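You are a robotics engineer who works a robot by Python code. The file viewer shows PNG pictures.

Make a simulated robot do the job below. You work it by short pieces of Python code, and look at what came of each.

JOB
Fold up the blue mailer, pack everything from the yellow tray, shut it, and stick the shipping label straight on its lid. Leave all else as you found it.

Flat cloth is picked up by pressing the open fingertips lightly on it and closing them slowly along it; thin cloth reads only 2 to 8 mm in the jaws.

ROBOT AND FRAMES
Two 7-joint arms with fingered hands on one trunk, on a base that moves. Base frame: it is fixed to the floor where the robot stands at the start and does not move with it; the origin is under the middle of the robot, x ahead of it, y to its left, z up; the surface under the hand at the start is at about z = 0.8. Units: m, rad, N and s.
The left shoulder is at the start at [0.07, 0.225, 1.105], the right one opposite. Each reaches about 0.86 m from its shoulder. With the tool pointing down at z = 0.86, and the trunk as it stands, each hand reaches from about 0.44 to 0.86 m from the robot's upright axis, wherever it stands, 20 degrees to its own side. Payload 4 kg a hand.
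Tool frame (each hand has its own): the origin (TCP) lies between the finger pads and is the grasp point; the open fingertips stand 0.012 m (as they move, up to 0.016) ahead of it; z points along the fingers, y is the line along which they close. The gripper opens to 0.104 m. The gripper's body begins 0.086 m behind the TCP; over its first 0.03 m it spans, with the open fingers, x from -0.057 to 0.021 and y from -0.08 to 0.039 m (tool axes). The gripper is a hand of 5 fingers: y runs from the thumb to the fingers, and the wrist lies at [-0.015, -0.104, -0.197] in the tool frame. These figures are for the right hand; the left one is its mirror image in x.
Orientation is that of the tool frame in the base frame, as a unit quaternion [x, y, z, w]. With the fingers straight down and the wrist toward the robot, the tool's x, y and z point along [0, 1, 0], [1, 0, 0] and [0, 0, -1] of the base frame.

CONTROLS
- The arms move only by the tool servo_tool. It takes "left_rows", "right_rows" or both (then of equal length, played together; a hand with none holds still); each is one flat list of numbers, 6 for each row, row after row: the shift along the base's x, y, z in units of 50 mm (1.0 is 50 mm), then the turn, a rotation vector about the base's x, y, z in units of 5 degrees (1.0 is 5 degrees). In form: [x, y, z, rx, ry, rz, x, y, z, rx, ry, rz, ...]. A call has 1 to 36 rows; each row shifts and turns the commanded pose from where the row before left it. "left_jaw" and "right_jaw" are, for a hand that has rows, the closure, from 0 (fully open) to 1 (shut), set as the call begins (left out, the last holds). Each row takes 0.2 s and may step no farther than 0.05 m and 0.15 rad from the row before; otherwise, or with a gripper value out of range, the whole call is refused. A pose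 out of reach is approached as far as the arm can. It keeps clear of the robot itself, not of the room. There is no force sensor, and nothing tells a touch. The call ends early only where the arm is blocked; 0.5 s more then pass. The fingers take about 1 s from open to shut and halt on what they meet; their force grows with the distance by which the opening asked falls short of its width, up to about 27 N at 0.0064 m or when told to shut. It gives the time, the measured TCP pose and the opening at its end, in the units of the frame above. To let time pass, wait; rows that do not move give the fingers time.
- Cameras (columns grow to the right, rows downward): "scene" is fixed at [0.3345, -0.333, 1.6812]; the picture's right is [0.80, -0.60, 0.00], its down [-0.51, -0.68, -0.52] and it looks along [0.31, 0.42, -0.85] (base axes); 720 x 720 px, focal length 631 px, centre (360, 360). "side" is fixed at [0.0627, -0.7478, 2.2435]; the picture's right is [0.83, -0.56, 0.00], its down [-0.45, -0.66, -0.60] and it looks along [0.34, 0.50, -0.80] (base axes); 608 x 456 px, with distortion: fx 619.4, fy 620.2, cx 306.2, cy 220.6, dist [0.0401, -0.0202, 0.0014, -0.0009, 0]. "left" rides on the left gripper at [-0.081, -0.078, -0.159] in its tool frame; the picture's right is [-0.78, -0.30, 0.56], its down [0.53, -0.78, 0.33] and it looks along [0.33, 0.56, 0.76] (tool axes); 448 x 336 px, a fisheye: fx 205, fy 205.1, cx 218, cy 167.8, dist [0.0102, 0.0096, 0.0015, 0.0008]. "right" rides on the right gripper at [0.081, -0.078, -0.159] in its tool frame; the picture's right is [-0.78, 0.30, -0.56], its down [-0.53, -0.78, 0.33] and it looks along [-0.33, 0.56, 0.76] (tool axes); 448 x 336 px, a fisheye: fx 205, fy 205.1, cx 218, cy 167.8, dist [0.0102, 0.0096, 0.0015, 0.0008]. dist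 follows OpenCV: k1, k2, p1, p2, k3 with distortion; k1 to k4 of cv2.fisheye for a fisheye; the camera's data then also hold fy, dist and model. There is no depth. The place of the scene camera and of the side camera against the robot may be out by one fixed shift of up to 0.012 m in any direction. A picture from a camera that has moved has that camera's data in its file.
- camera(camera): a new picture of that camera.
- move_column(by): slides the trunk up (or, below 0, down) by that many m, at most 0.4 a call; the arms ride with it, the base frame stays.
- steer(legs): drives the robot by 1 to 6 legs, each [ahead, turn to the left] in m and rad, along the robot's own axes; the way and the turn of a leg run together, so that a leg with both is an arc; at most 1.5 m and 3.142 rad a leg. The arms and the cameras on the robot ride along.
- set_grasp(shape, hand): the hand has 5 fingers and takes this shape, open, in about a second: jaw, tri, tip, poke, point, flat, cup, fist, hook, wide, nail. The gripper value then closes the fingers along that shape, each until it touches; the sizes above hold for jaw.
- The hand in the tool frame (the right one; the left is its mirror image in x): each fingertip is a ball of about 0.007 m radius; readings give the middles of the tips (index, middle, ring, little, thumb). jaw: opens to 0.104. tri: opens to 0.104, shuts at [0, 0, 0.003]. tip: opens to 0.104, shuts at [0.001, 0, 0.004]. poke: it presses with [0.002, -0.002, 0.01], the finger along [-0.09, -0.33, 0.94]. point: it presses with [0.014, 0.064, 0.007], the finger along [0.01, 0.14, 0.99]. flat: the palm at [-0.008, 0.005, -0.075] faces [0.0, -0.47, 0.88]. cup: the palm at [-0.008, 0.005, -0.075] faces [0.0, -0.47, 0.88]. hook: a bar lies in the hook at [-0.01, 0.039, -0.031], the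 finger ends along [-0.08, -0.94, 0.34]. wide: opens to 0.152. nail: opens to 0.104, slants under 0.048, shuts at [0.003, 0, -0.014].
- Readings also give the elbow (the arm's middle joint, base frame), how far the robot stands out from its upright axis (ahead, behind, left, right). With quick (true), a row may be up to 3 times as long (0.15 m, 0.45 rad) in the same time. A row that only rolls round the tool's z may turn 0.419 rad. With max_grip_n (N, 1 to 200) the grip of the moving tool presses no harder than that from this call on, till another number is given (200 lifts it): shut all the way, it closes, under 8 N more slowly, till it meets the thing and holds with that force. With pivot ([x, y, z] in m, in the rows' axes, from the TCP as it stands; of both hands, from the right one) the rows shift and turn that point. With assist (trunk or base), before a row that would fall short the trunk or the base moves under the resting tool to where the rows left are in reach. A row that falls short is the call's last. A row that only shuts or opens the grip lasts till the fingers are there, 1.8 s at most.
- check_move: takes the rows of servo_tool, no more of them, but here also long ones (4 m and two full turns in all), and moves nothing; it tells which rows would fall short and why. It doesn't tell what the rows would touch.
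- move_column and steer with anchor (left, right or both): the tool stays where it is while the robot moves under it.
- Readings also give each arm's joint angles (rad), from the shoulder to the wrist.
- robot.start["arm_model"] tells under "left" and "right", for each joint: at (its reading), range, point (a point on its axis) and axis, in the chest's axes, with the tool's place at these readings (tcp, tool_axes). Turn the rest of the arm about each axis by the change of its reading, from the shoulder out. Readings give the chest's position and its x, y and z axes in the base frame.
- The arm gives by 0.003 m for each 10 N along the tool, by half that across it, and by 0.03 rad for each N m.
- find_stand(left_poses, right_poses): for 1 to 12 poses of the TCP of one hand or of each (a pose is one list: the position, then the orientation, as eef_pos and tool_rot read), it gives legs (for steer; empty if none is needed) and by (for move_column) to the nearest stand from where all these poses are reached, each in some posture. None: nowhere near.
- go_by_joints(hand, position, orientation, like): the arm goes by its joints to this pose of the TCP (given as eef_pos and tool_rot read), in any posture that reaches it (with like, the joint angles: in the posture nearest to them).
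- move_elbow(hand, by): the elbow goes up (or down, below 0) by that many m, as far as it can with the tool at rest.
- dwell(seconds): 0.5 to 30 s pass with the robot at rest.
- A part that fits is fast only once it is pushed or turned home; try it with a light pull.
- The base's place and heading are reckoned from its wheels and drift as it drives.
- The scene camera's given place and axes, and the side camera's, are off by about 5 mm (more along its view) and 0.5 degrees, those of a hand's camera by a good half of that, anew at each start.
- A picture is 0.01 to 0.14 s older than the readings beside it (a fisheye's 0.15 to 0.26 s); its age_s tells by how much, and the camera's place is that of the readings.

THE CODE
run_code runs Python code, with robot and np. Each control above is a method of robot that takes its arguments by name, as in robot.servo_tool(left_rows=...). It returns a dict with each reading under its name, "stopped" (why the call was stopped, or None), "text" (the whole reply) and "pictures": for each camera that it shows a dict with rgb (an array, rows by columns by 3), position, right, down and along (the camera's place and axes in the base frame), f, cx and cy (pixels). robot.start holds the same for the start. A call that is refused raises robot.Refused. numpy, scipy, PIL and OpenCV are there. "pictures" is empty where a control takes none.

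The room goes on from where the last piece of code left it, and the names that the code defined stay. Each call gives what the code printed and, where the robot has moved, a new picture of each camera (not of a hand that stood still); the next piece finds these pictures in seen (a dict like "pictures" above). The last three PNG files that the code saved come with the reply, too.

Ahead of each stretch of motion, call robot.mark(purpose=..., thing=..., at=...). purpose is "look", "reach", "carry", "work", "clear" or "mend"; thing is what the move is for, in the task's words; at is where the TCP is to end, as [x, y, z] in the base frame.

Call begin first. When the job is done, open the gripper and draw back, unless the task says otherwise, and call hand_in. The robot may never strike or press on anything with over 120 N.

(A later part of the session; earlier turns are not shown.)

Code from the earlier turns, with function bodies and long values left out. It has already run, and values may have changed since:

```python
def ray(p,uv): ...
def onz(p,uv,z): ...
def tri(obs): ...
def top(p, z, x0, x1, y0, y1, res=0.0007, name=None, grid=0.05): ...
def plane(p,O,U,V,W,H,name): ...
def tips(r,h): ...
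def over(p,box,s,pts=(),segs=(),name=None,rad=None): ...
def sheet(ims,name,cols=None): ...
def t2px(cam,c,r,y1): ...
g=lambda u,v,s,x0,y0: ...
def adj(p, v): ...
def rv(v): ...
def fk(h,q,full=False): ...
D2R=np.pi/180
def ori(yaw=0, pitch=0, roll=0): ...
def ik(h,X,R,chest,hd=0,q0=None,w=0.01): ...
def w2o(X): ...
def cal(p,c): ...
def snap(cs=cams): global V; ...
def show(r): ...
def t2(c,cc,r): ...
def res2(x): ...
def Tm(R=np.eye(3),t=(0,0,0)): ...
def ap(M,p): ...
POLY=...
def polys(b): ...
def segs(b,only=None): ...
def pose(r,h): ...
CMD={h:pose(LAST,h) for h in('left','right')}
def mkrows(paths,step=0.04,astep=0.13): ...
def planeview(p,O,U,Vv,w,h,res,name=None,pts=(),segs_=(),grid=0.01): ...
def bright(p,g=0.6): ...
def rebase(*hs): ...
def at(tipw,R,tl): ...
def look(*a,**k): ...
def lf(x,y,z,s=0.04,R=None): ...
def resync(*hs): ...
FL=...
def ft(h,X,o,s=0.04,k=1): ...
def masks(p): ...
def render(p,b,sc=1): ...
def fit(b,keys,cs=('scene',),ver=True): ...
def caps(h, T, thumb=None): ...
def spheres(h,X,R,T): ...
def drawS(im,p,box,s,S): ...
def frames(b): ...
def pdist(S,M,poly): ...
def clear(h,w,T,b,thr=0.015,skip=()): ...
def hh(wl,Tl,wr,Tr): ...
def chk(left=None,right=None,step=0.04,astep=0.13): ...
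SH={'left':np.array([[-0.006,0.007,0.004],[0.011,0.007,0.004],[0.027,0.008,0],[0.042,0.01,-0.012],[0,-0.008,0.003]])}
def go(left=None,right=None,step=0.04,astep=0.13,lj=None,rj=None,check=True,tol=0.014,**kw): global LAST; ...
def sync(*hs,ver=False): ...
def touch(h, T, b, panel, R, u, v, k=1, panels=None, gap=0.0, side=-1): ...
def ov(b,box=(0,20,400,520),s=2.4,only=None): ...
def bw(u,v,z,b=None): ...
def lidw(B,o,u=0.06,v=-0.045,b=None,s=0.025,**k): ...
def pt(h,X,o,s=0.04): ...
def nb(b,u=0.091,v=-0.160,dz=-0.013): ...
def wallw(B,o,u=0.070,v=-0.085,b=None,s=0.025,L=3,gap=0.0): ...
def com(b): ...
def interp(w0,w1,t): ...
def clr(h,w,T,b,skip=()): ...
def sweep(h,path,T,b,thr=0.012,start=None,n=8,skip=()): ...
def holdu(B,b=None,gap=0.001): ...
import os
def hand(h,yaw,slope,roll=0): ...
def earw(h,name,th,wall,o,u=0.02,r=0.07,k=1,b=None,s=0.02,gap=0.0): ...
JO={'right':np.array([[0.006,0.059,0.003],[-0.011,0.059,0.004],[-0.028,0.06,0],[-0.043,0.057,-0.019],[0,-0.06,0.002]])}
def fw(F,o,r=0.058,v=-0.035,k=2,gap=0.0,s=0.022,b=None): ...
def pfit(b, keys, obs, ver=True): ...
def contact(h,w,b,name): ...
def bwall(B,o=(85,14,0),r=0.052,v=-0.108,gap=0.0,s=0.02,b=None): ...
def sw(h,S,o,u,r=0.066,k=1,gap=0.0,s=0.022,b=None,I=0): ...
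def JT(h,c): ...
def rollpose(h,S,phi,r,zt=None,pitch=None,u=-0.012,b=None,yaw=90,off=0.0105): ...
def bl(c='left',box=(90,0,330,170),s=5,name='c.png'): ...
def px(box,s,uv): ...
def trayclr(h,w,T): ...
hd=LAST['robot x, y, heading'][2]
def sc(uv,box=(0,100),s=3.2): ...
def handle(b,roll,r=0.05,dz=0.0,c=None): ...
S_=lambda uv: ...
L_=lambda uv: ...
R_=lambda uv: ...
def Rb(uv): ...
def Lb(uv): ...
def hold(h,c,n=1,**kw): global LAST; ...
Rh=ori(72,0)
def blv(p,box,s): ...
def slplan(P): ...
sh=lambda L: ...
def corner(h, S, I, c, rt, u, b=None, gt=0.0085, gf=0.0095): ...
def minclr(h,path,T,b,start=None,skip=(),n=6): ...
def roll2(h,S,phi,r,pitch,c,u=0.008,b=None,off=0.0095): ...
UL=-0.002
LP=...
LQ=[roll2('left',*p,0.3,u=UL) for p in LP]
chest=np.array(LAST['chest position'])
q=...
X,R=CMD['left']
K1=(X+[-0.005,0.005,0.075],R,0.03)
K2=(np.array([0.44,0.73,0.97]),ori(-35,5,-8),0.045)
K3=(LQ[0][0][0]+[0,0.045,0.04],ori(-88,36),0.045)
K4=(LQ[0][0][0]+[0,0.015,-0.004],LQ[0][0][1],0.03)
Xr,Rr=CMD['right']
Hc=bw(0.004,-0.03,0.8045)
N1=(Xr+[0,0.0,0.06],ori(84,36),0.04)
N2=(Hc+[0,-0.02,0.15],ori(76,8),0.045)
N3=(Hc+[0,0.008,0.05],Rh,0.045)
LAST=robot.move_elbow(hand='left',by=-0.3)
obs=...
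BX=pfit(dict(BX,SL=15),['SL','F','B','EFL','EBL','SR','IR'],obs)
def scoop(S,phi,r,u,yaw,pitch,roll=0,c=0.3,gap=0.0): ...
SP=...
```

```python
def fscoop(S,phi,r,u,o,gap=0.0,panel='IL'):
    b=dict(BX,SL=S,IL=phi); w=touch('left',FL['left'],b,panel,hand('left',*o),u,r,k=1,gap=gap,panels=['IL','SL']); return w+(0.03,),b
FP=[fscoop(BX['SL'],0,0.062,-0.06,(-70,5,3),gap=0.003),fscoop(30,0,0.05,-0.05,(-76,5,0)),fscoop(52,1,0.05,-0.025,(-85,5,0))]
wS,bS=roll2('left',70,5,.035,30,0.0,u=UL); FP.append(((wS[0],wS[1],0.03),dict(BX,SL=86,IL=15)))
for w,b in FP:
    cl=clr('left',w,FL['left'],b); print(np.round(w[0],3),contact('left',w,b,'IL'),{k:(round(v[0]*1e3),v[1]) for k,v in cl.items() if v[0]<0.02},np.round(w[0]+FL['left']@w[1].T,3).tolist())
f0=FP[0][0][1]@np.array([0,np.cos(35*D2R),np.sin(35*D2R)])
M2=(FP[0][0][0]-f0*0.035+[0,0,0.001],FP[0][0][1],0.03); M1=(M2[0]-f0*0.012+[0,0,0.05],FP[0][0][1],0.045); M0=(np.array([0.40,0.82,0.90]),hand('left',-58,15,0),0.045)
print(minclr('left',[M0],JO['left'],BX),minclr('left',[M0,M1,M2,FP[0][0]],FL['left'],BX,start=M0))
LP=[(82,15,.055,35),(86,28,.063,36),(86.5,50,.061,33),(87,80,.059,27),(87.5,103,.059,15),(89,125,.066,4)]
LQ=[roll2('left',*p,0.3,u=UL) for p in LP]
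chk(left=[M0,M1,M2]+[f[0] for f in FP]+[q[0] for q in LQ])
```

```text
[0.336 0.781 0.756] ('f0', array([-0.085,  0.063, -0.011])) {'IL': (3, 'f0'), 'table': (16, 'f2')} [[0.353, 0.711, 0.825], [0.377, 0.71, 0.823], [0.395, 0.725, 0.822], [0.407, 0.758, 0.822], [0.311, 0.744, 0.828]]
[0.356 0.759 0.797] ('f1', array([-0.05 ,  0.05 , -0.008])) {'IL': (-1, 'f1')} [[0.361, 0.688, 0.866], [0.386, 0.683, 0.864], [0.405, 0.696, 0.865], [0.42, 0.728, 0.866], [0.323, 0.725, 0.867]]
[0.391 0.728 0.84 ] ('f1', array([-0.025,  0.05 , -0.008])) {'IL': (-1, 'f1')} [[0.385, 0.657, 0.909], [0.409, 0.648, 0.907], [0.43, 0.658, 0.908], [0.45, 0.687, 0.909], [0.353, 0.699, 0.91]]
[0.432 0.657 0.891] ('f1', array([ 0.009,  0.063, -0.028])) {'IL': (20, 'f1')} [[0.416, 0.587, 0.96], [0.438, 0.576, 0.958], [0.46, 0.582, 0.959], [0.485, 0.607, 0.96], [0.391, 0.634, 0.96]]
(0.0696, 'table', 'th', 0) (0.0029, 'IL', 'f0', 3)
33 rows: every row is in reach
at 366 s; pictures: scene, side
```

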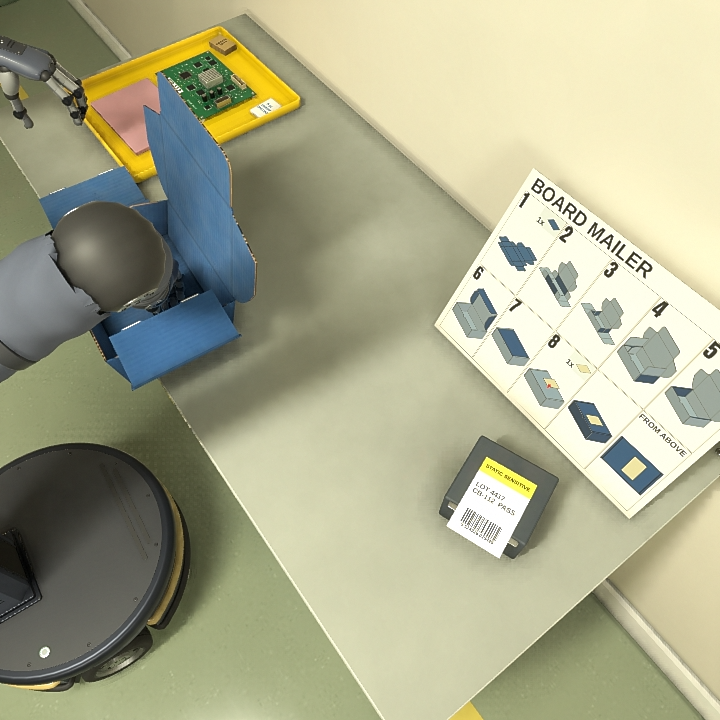

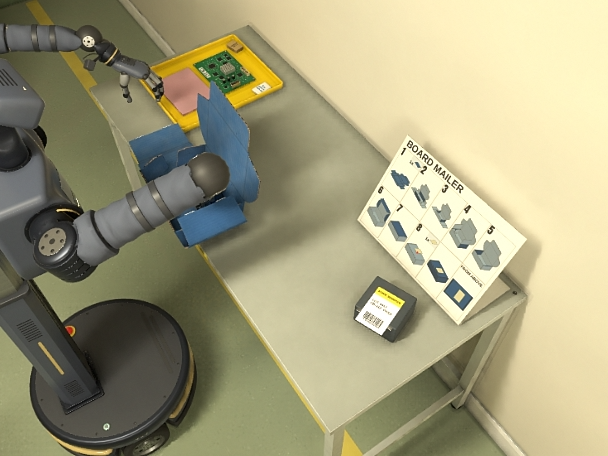

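```python
print(minclr('left',[CMD['left'],M0],FL['left'],BX))
robot.mark(purpose='work',thing='left side wall of the mailer',at=[float(x) for x in wS[0]])
LAST=robot.set_grasp(shape='flat',hand='left')
go(left=[M0,M1,M2]+[f[0] for f in FP])
b=dict(BX,SL=83,IL=3,EFL=84,EBL=86)
look(b); ov(b,(0,100,300,400),3.2); os.remove('c.png')
```

```text
(0.0703, 'WL', 'f1', 0)
20 rows: every row is in reach
left t 371.4 pos [0.4327 0.6576 0.8935] err mm [0.3 0.7 2.3] deg [ 0.3 -0.1  0.1] gap 0.0001 q [1.279, 1.314, -1.719, 1.546, -0.358, 1.194, 1.246] el [0.1891, 0.9095, 1.1418]
at 371 s; pictures: scene, left, side, a.png, b.png
```

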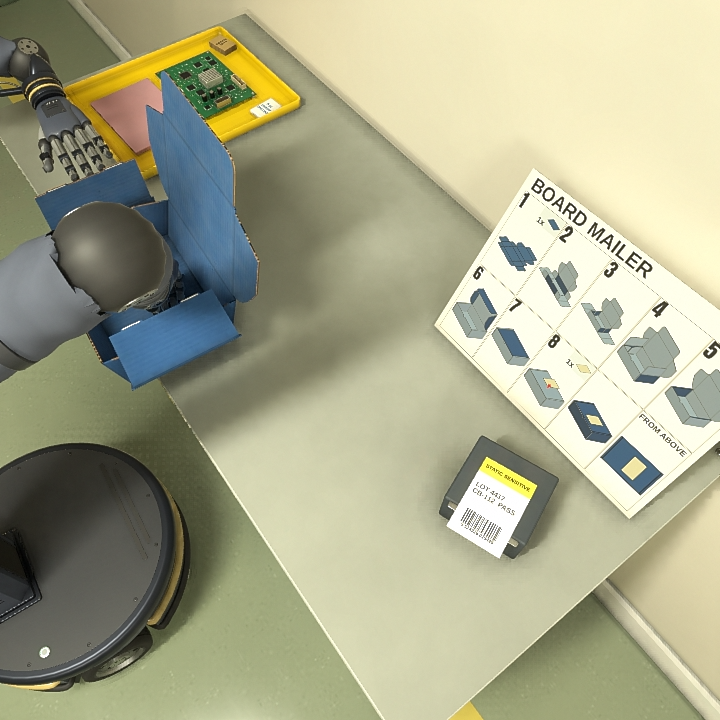

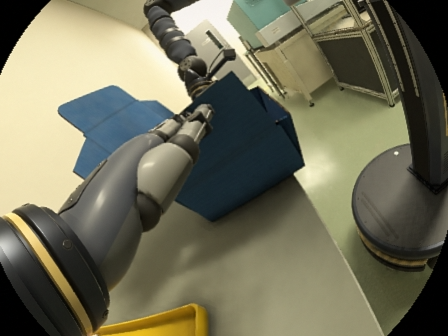

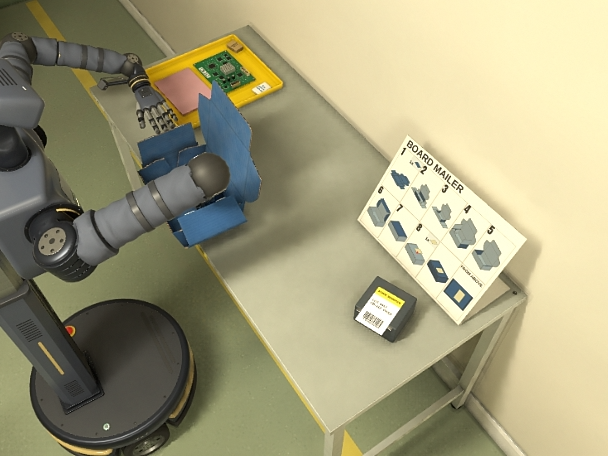

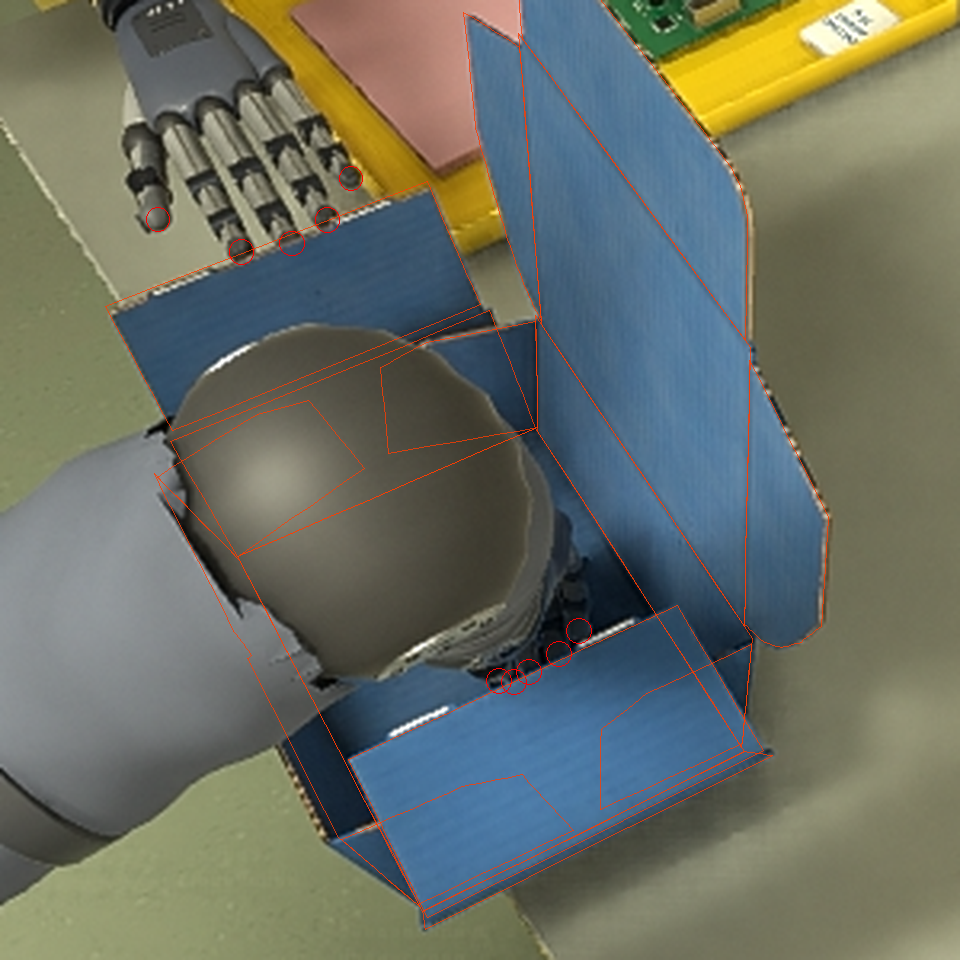

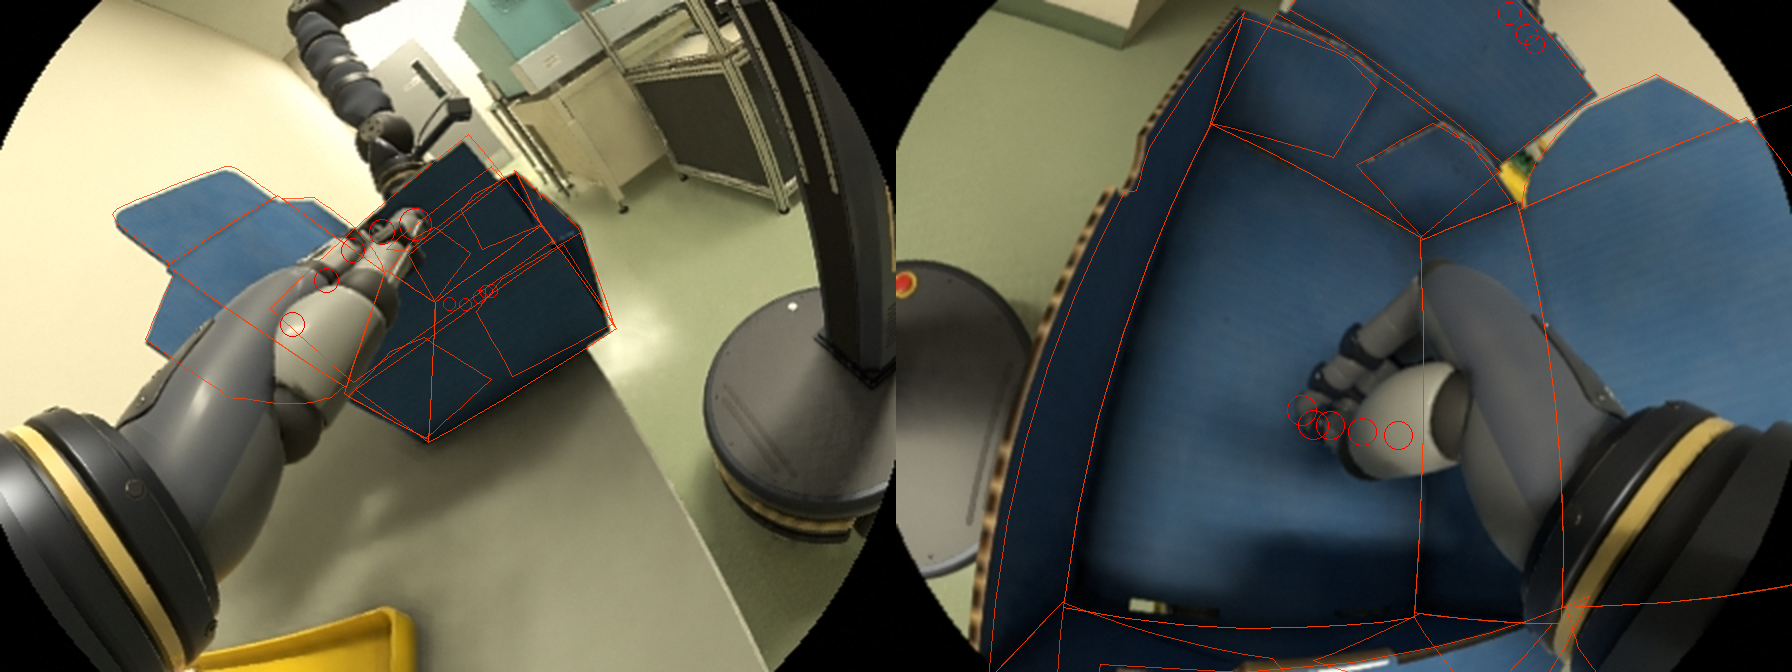

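```python
BX.update(F=77,B=75.7,EFL=88,EBL=88)
robot.mark(purpose='work',thing='left inner wall of the mailer',at=[float(x) for x in LQ[3][0][0]])
LAST=robot.set_grasp(shape='jaw',hand='left')
go(left=[LQ[0][0],LQ[1][0]],lj=0.3); print(LAST['left_fingertips'])
go(left=[LQ[2][0],LQ[3][0]]); print(LAST['left_fingertips'])
b=LQ[3][1]; b.update(F=77,B=75.7,EFL=90,EBL=90)
look(b); ov(b,(0,100,300,400),3.2); bl('right',(140,0,330,150),6,'c.png')
```

```text
5 rows: every row is in reach
left t 374.9 pos [0.4284 0.5805 0.9311] err mm [0.6 0.  1. ] deg [-0.1 -0.1  0.2] gap 0.0713 q [1.276, 1.279, -1.669, 1.719, -0.286, 1.047, 1.318] el [0.1956, 0.9046, 1.1387]
[[-0.0073, 0.0442, 0.0035], [0.0107, 0.0445, 0.0042], [0.027, 0.044, 0.0004], [0.0427, 0.0465, -0.0141], [0.0005, -0.0449, 0.0027]]
4 rows: every row is in reach
left t 376.2 pos [0.4261 0.5418 0.8966] err mm [0.6 0.6 0.2] deg [-0.7 -0.3  0.1] gap 0.0722 q [1.314, 1.196, -1.742, 1.801, -0.469, 0.85, 1.447] el [0.22, 0.8946, 1.1381]
[[-0.0058, 0.0431, 0.004], [0.0112, 0.0442, 0.0033], [0.027, 0.044, 0.0004], [0.0427, 0.0465, -0.0141], [0.0005, -0.0449, 0.0027]]
at 376 s; pictures: scene, left, side, a.png, b.png, c.png
```

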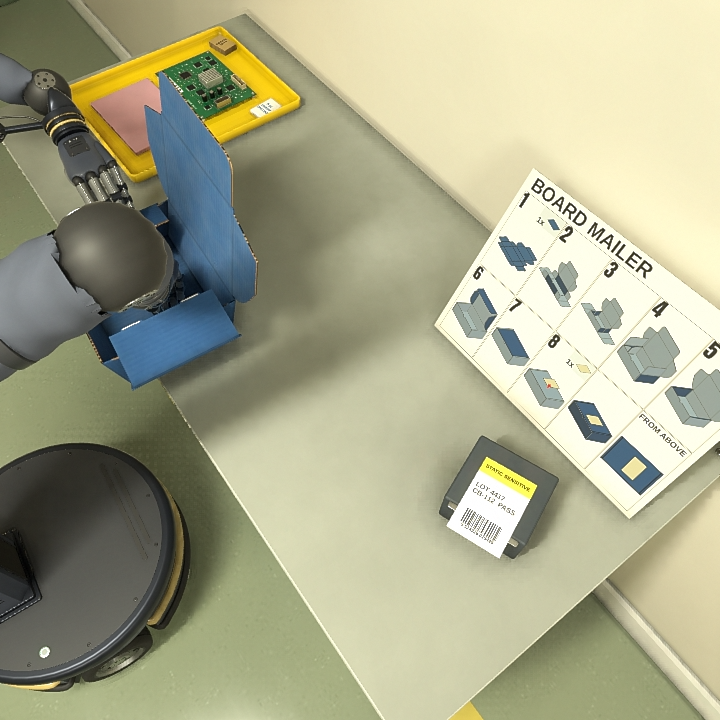

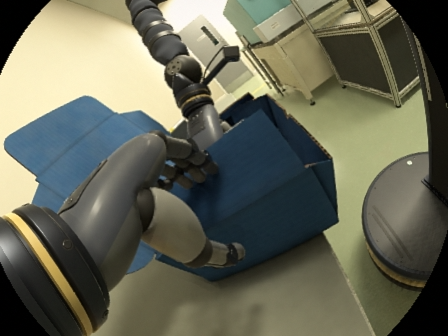

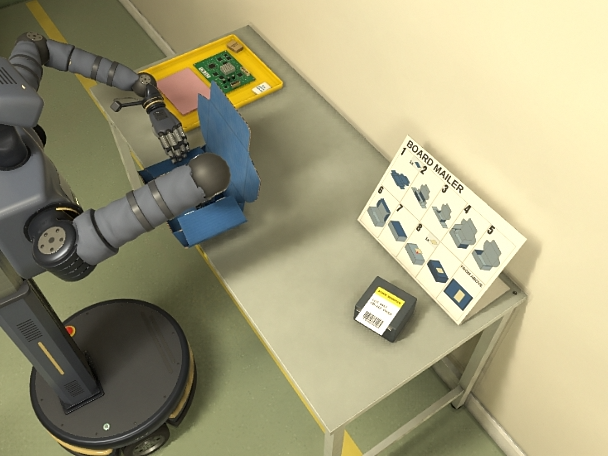

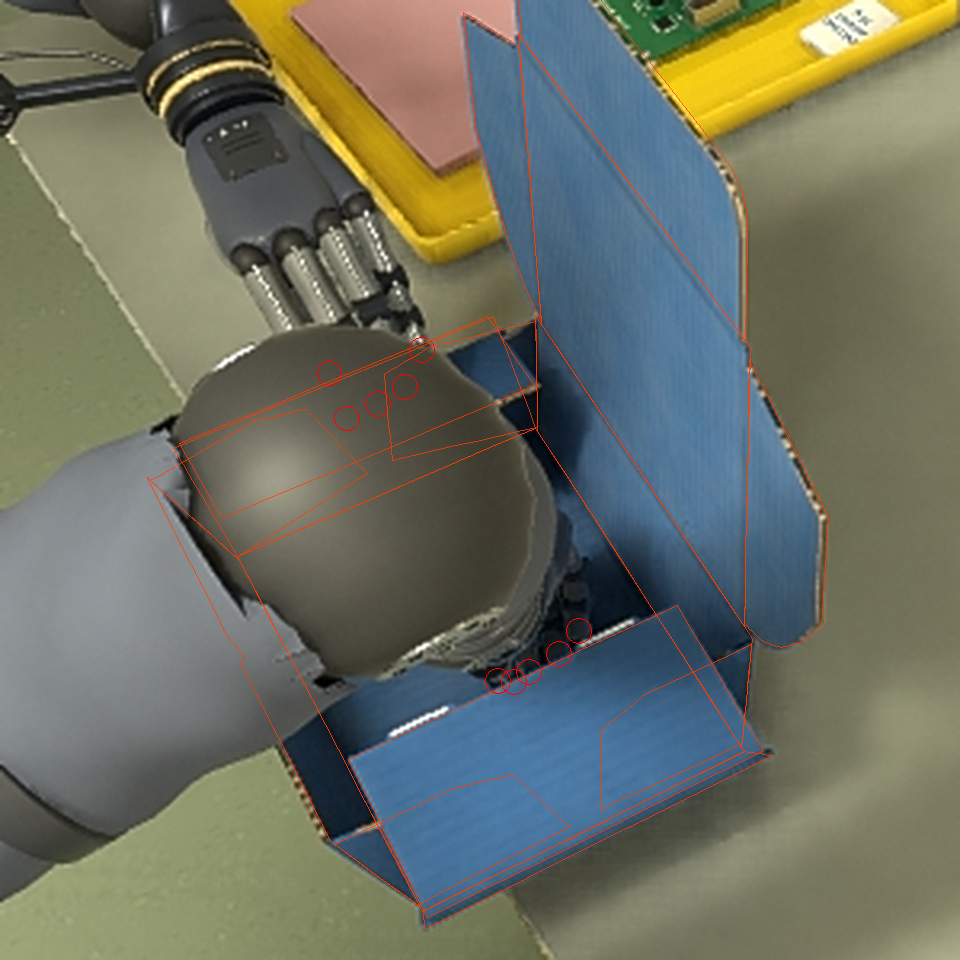

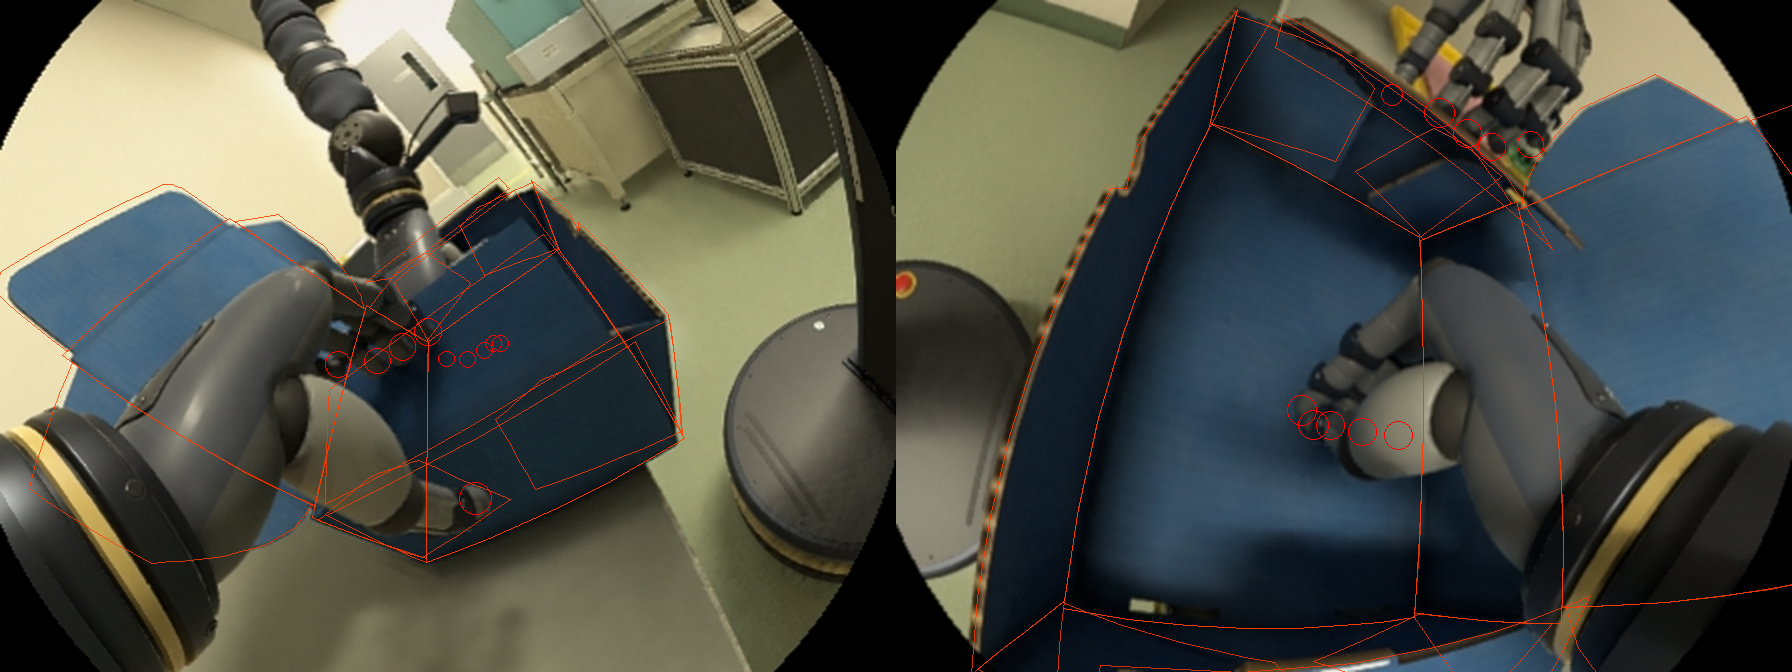

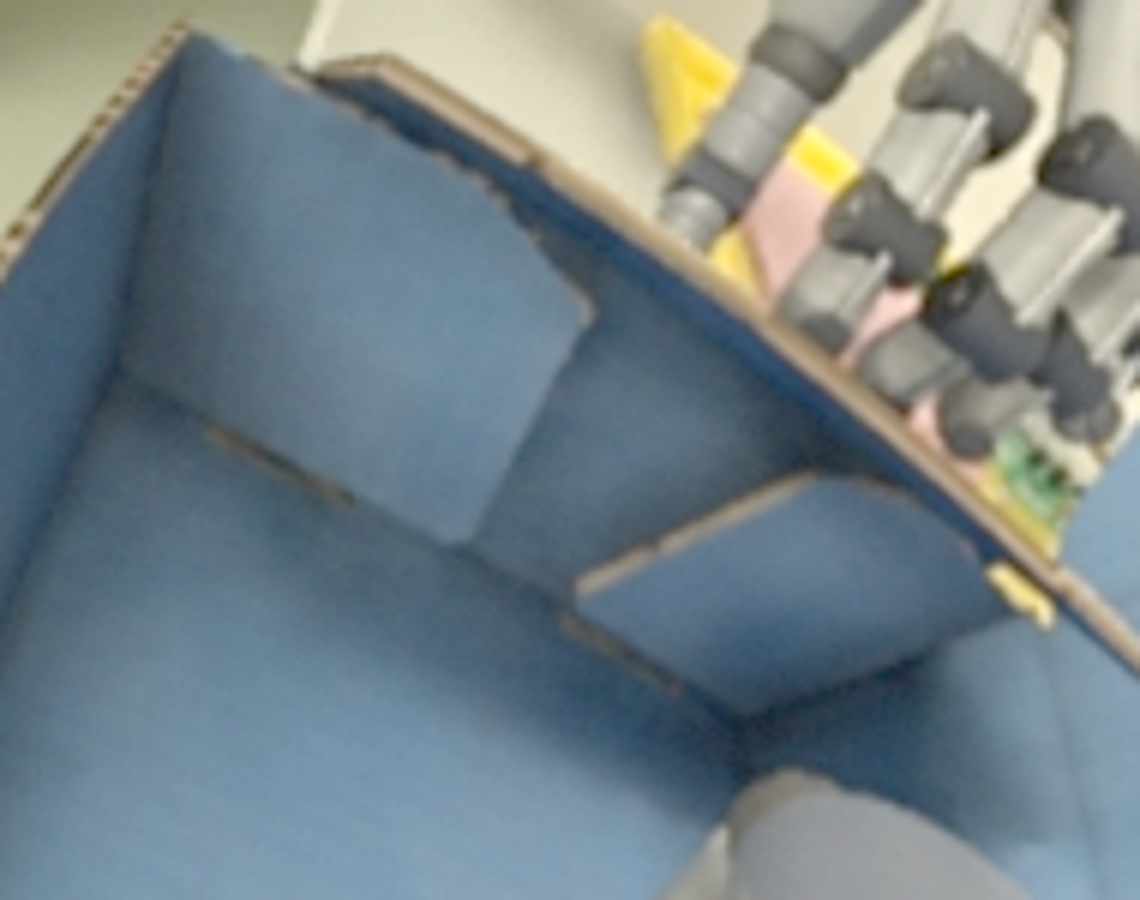

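```python
R2=lambda uv:px((140,0),6,uv)
obs=[('scene','IL',(0.0835,0.082),sc((540,386))),('left','IL',(-0.0835,0.082),Lb((524,220))),('left','SL',(-0.0896,0.0845),Lb((614,338))),('right','IL',(0.0835,0.082),Rb((1584,246))),('right','IL',(-0.0835,0.082),R2((390,62))),('right','EBL',(0.003,0.085),R2((578,588))),('right','EBL',(0.064,0.085),R2((815,478))),('right','EFL',(-0.003,0.085),R2((468,545))),('right','EFL',(-0.064,0.085),R2((592,315))),('right','F',(-0.082,0.1315),R2((185,25))),('left','F',(-0.082,0.1315),Lb((667,316))),('scene','B',(0.0833,0.1315),sc((538,319)))]
BX=pfit(dict(BX,SL=94,IL=70,EBL=110,EFL=100),['SL','IL','EBL','EFL','F','B'],obs)
print(np.round(ap(np.linalg.inv(frames(BX)['IL']),tips(LAST,'left')),4))
Rn=ori(45,0)
def fpush(F,gap): 
    b=dict(BX,F=F); return touch('right',JO['right'],b,'F',Rn,-0.066,-0.075,k=4,gap=gap)
Q2=fpush(BX['F'],0.006); Q3=fpush(90.5,0.0)
Q1=(Q2[0]+[0.0,0,0.04],Rn,0.04); Q0=(CMD['right'][0]+[-0.01,0.008,0.085],ori(62,0),0.04); Q4=(Q3[0]+[-0.008,0,0.045],Rn,0.03)
print(Q2[0],Q3[0]); sweep('right',[Q0],SH['right'],BX,thr=0.02); sweep('right',[Q1,Q2,Q3,Q4],JO['right'],[BX,BX,BX,dict(BX,F=90),dict(BX,F=81)],thr=0.02,start=Q0)
Rw=ori(102,38)
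def bpush(B,L,gap):
    b=dict(BX,B=B,L=L); return touch('right',SH['right'],b,'B',Rw,0.07,-0.112,k=0,gap=gap,panels=['B','L','WR','EBR']),b
for B,L,g in((BX['B'],3,0.01),(89,6,0)):
    w,b=bpush(B,L,g); print(np.round(w[0],3),{k:(round(v[0]*1e3),v[1]) for k,v in clr('right',w,SH['right'],b).items() if v[0]<0.025},ik('right',w[0],w[1],chest,hd,LAST['right_joint angles'])[:3])
```

```text
{'SL': 94.4976, 'IL': 61.3528, 'EBL': 107.2697, 'EFL': 102.6646, 'F': 77.5522, 'B': 72.8717} [-2.6 -4.3  0.7 -5.1  5.4 -5.5 -2.8 -0.2 -5.2 -0.4 -2.9  0.8  1.2 -0.6 -1.3 -1.  -1.  -0.2  0.5  1.4 -0.1 -0.6  1.5 -1.5]
[[-0.0073  0.049  -0.0033]
 [ 0.0097  0.0501 -0.0041]
 [ 0.0255  0.0498 -0.0071]
 [ 0.0411  0.0514 -0.0218]
 [-0.0008 -0.0389  0.0008]]
[0.2669 0.3997 0.848 ] [0.2796 0.3989 0.8698]
r 0 [0.413 0.399 0.89 ] floor:th 1i@0.1 | IR:wrist 14o@0.1 | table:th 4@0.1
r 0 [0.267 0.4   0.888] F:f1 -3i@1.0 | IL:f1 10i@0.1
r 1 [0.267 0.4   0.848] F:f1 -8i@0.4
r 2 [0.28  0.399 0.87 ] F:f1 -8i@0.1
r 3 [0.272 0.399 0.915] F:f1 -8o@0.1
[0.569 0.294 0.855] {'L': (15, 'palm'), 'WR': (10, 'palm')} (array([ 1.3593,  0.2884, -2.1694,  0.6149,  0.2257,  1.4348,  1.051 ]), np.float64(2.6642299616727895e-05), np.float64(0.00018246889300882797))
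[0.521 0.296 0.87 ] {'B': (0, 'f0'), 'L': (0, 'f0'), 'WR': (1, 'f0'), 'EBR': (10, 'th'), 'IR': (6, 'f0')} (array([ 1.4608,  0.4858, -2.1539,  1.0665,  0.1732,  1.2006,  1.0222]), np.float64(1.0297287530912767e-05), np.float64(8.915825812939326e-05))
at 376 s; pictures: none, as the robot has not moved
```

```python
def thumbat(u,v,z): return (bw(u,v,0.801+z)-Rn@JO['right'][4],Rn)
Q2=thumbat(-0.0896-0.0146-0.0085-0.007,-0.075,0.068)+(0.02,); Q3=thumbat(-0.0896-0.0075,-0.075,0.069)+(0.008,)
Q1=(Q2[0]+[0.004,0,0.032],Rn,0.04); Q4=(Q3[0]+[-0.008,-0.004,0.05],Rn,0.03)
sweep('right',[Q1,Q2,Q3,Q4],JO['right'],[BX,BX,BX,dict(BX,F=90),dict(BX,F=81)],thr=0.02,start=Q0)
Xl,Rl=CMD['left']; Lo=(Xl+[0.0008,0.015,0.001],Rl,0.006)
print([hh(Lo,JT('left',0.3),w,JO['right']) for w in(Q0,Q1,Q3,Q4)])
robot.mark(purpose='work',thing='front wall of the mailer',at=[float(x) for x in Q3[0]])
go(left=[Lo],right=[Q0],tol=0.018)
go(right=[Q1],rj=0.0); go(right=[Q2,Q3,Q3,Q3])
b=dict(BX,F=89,SL=88,IL=70,EFL=90,EBL=92)
look(b); ov(b,(0,100,300,400),3.2); os.remove('c.png')
```

```text
r 0 [0.343 0.395 0.903] F:th 8i@0.9 | IL:f1 10i@0.1
r 1 [0.339 0.395 0.871] F:th 0o@1.0
r 2 [0.361 0.394 0.872] F:th -4o@1.0
r 3 [0.353 0.39  0.922] F:th -4o@0.1
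['f2-f1 48', 'f0-f0 70', 'f0-f0 67', 'f0-f0 70']
3 rows: every row is in reach
left t 377.9 pos [0.4285 0.5551 0.8975] err mm [ 2.2 -1.1  0.1] deg [-0.6 -0.3 -0. ] gap 0.0722 q [1.337, 1.216, -1.761, 1.784, -0.45, 0.885, 1.424] el [0.2179, 0.8978, 1.1439]
right t 377.9 pos [0.4129 0.3972 0.8879] err mm [ 0.4 -1.4 -1.6] deg [ 0.2 -0.2  0.1] gap 0.0 q [2.129, 0.089, -2.512, 2.046, 0.241, -0.225, 1.941] el [0.3373, 0.1213, 1.3413]
3 rows: every row is in reach
right t 379.0 pos [0.3435 0.3951 0.9013] err mm [ 0.7 -0.3 -1.7] deg [ 0.4 -0.3 -0. ] gap 0.1013 q [2.126, 0.101, -2.351, 2.337, 0.518, -0.71, 2.002] el [0.3342, 0.1212, 1.3346]
7 rows: every row is in reach
right t 380.8 pos [0.3601 0.3966 0.872 ] err mm [-1.3  2.5 -0. ] deg [ 0.3 -0.2 -0. ] gap 0.0947 q [1.894, 0.222, -2.278, 2.255, 0.543, -0.796, 1.745] el [0.3602, 0.0779, 1.265]
at 384 s; pictures: scene, right, left, side, a.png, b.png
```

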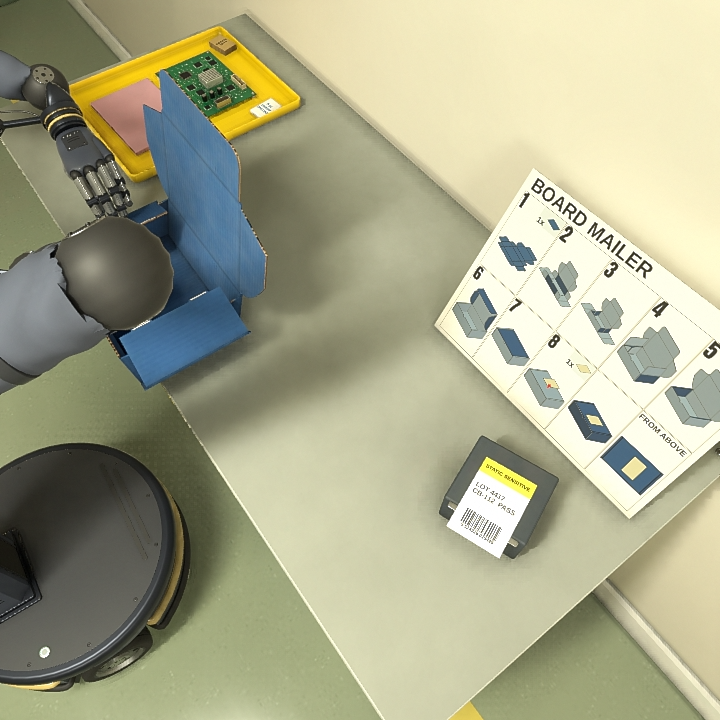

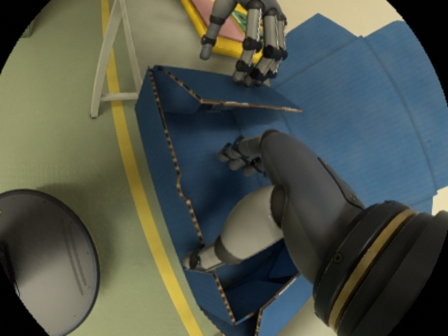

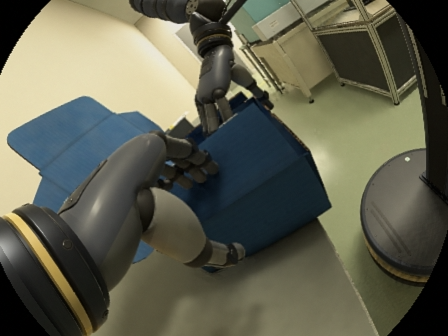

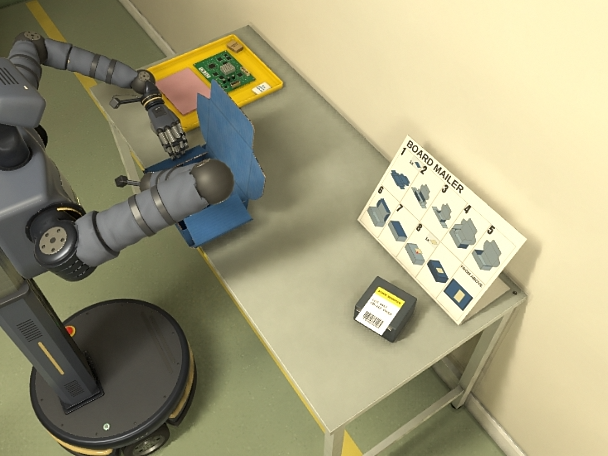

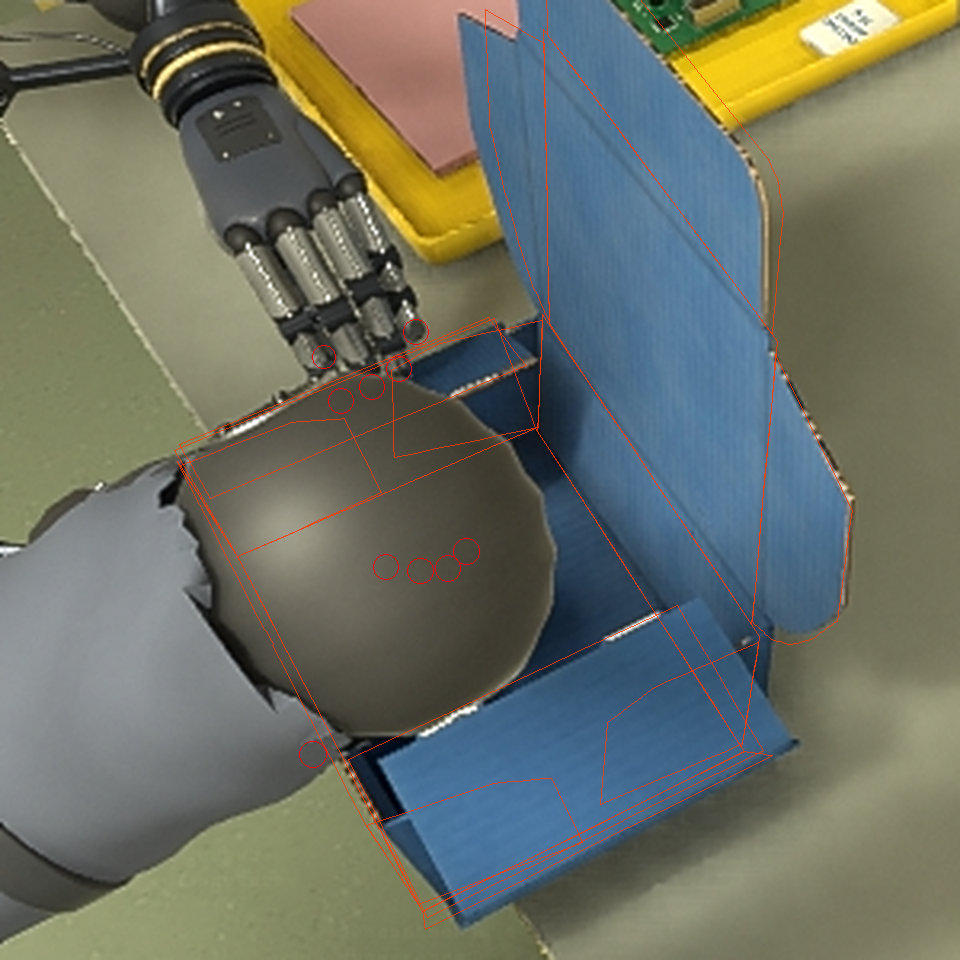

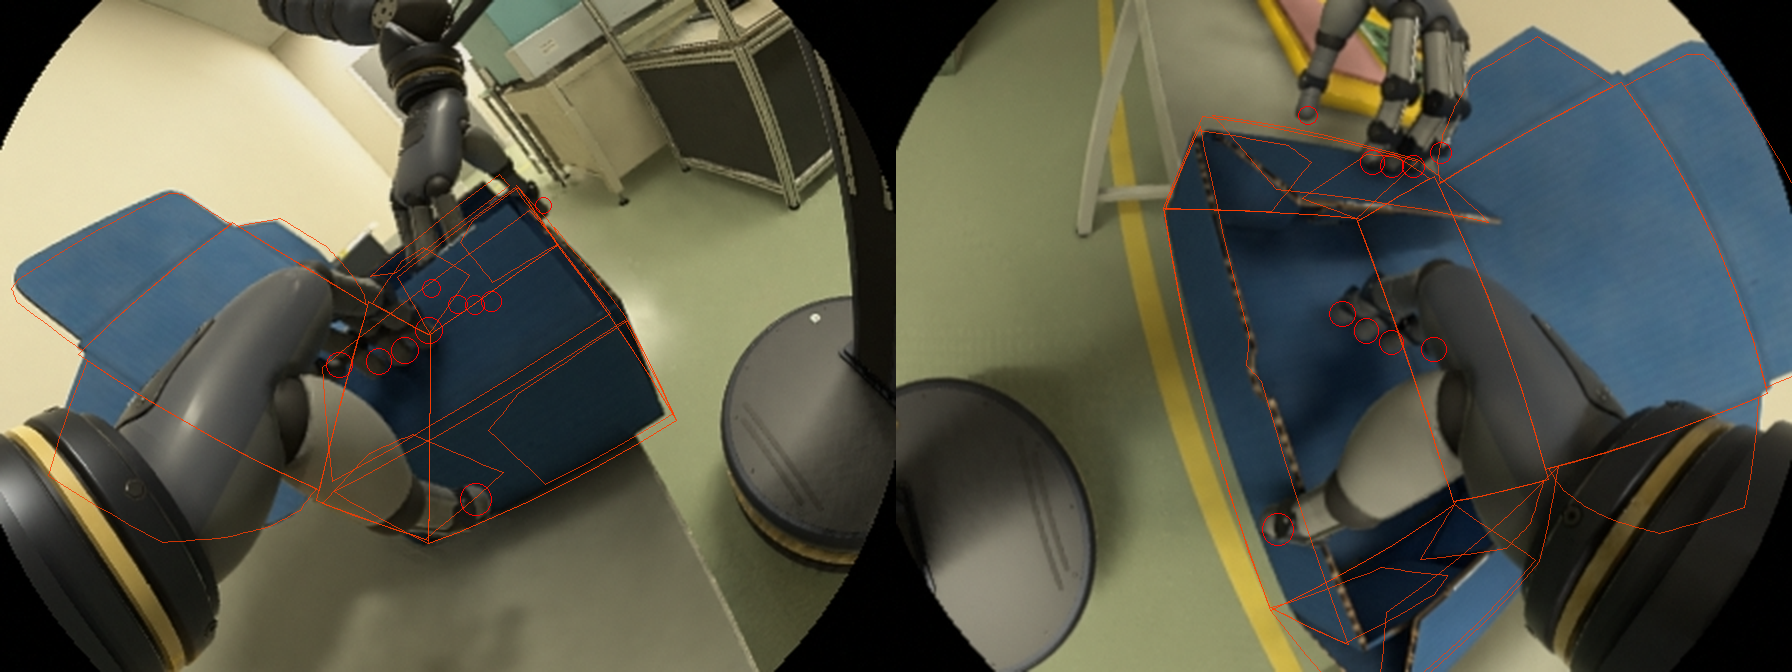

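```python
obs=[('scene','SR',(-0.0896,-0.0845),sc((462,927))),('scene','SR',(0.0896,-0.0845),sc((797,742))),('scene','IR',(-0.0835,-0.082),sc((380,765))),('scene','IR',(0.0835,-0.082),sc((697,597))),('scene','F',(-0.082,-0.1315),sc((385,825))),('scene','B',(0.0833,0.1315),sc((541,315))),('scene','IL',(0.0835,0.082),sc((538,365))),
('scene','WR',(0.143,-0.075),sc((846,603))),('scene','WL',(0.143,0.075),sc((459,14))) if 0 else ('scene','L',(0.1764,-0.123),sc((772,352))),
('left','floor',(-0.0896,0.1345),Lb((665,412))),('left','F',(-0.082,0.1315),Lb((620,300))),('right','floor',(-0.0896,0.1345),Rb((1166,209))),('right','F',(-0.082,0.1315),Rb((1201,131))),('right','F',(-0.082,-0.1315),Rb((1357,649))),('right','IL',(-0.0835,0.082),Rb((1298,203))),('right','IL',(0.0835,0.082),Rb((1500,221)))]
obs=[o for o in obs if o[1] not in('WR',)]
BX=pfit(dict(BX,F=85,SL=90,IL=65,yaw=0),['x','y','yaw','F','B','SR','IR','SL','IL'],obs); BX.update(EFL=92,EBL=95)
ov(BX,(0,100,300,400),3.2)
print(np.round(ap(np.linalg.inv(frames(BX)['IL']),tips(LAST,'left')),4))
```

```text
{'x': 0.4272, 'y': 0.4161, 'yaw': -1.7461, 'F': 85.0942, 'B': 76.138, 'SR': 50.3299, 'IR': 107.7913, 'SL': 90.3493, 'IL': 64.7992} [-1.7 -0.   0.1  1.3 -1.1 -1.1  0.3  1.4 -1.2  1.1 -0.  -0.1 -0.3 -1.5 -1.2 -4.2  1.   1.6  1.3  2.7  1.8  3.8 -1.4  2.3  2.8  0.9 -0.1 -0.4 -0.5  1.9]
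[[-0.01    0.0391 -0.0071]
 [ 0.0074  0.0381 -0.007 ]
 [ 0.0233  0.0396 -0.0106]
 [ 0.0391  0.0418 -0.025 ]
 [-0.0008 -0.0498 -0.0041]]
at 384 s; pictures: a.png, b.png
```

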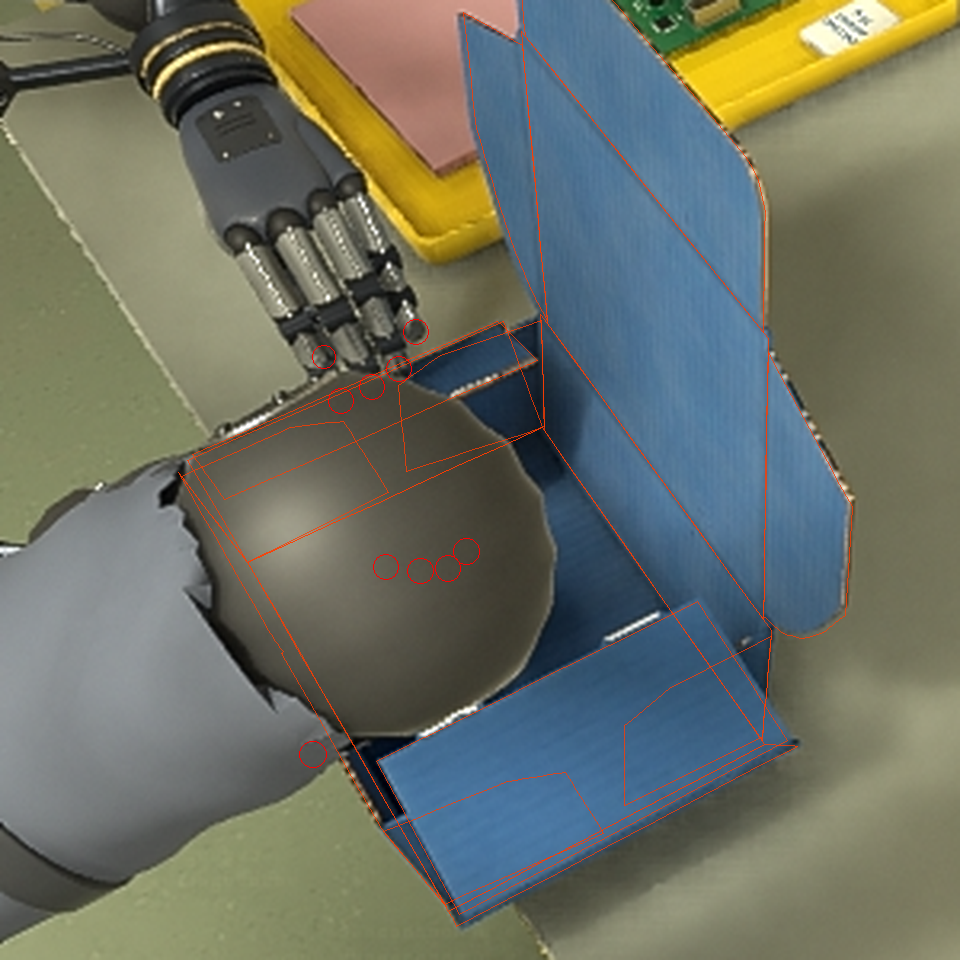

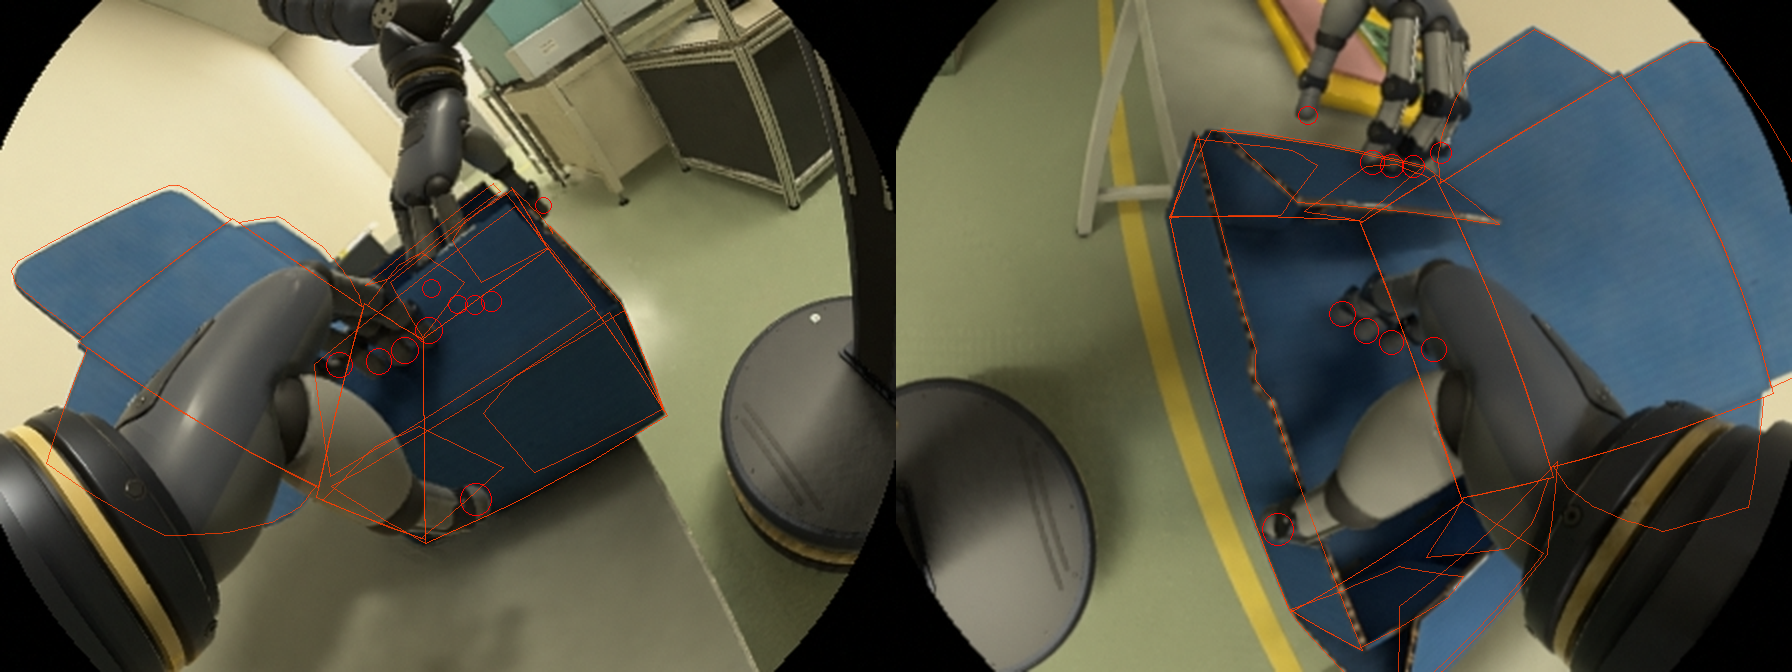

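```python
Rw=ori(84,45)
def wpush(B,L,W,gap):
    b=dict(BX,B=B,L=L,WR=W); return touch('right',SH['right'],b,'WR',Rw,0.115,-0.045,k=0,gap=gap,panels=['L','WR']),b
W3,b3=wpush(BX['B'],3,0,0.012); W4,b4=wpush(87,7,4,0.0); W3=W3+(0.03,); W4=W4+(0.012,)
W2=(W3[0]+[0.0,-0.06,0],Rw,0.04); W1=(np.array([0.47,0.20,0.985]),ori(75,32),0.045); W0=(np.array([0.38,0.32,0.96]),ori(58,10),0.045)
print(W3[0],W4[0])
sweep('right',[Q4,W0],JO['right'],dict(BX,F=82),thr=0.02); sweep('right',[W1,W2,W3,W4],SH['right'],[BX,BX,BX,b3,b4],thr=0.02,start=W0)
print(clr('left',CMD['left'],JT('left',0.3),b4)['WL'],clr('left',CMD['left'],JT('left',0.3),b4)['L'])
if chk(right=[Q4,W0,W1,W2,W3,W4]):
    robot.mark(purpose='work',thing='back wall of the mailer',at=[float(x) for x in W4[0]])
    go(right=[Q4]); go(right=[W0,W1,W2,W3,W4],rj=1.0)
    b=dict(b4,F=81)
    look(b); ov(b,(0,100,300,400),3.2); os.remove('c.png')
```

```text
[0.5899 0.2349 0.9867] [0.519  0.2365 0.9972]
r 0 [0.353 0.39  0.922] F:th -5o@0.1
r 1 [0.38 0.32 0.96] 
r 0 [0.47  0.2   0.985] 
r 1 [0.59  0.175 0.987] WR:f1 10i@0.6
r 2 [0.59  0.235 0.987] WR:f0 12o@1.0
r 3 [0.519 0.236 0.997] WR:f0 -0o@1.0
(np.float64(0.03238778983031808), 'palm', 'i') (np.float64(0.03938739512711941), 'f3', 'i')
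21 rows: every row is in reach
2 rows: every row is in reach
right t 387.8 pos [0.3532 0.3889 0.9188] err mm [-0.2 -1.2 -3.2] deg [ 0.3 -0.2 -0. ] gap 0.0963 q [2.042, 0.267, -2.229, 2.335, 0.693, -0.763, 1.7] el [0.3427, 0.0654, 1.3107]
19 rows: every row is in reach
right t 392.9 pos [0.521  0.234  0.9961] err mm [ 2.  -2.5 -1.1] deg [-0.  -0.1 -0.1] gap 0.0 q [1.635, 0.911, -2.019, 1.517, 0.188, 0.923, 1.182] el [0.2539, -0.1059, 1.1814]
at 393 s; pictures: scene, right, side, a.png, b.png
```

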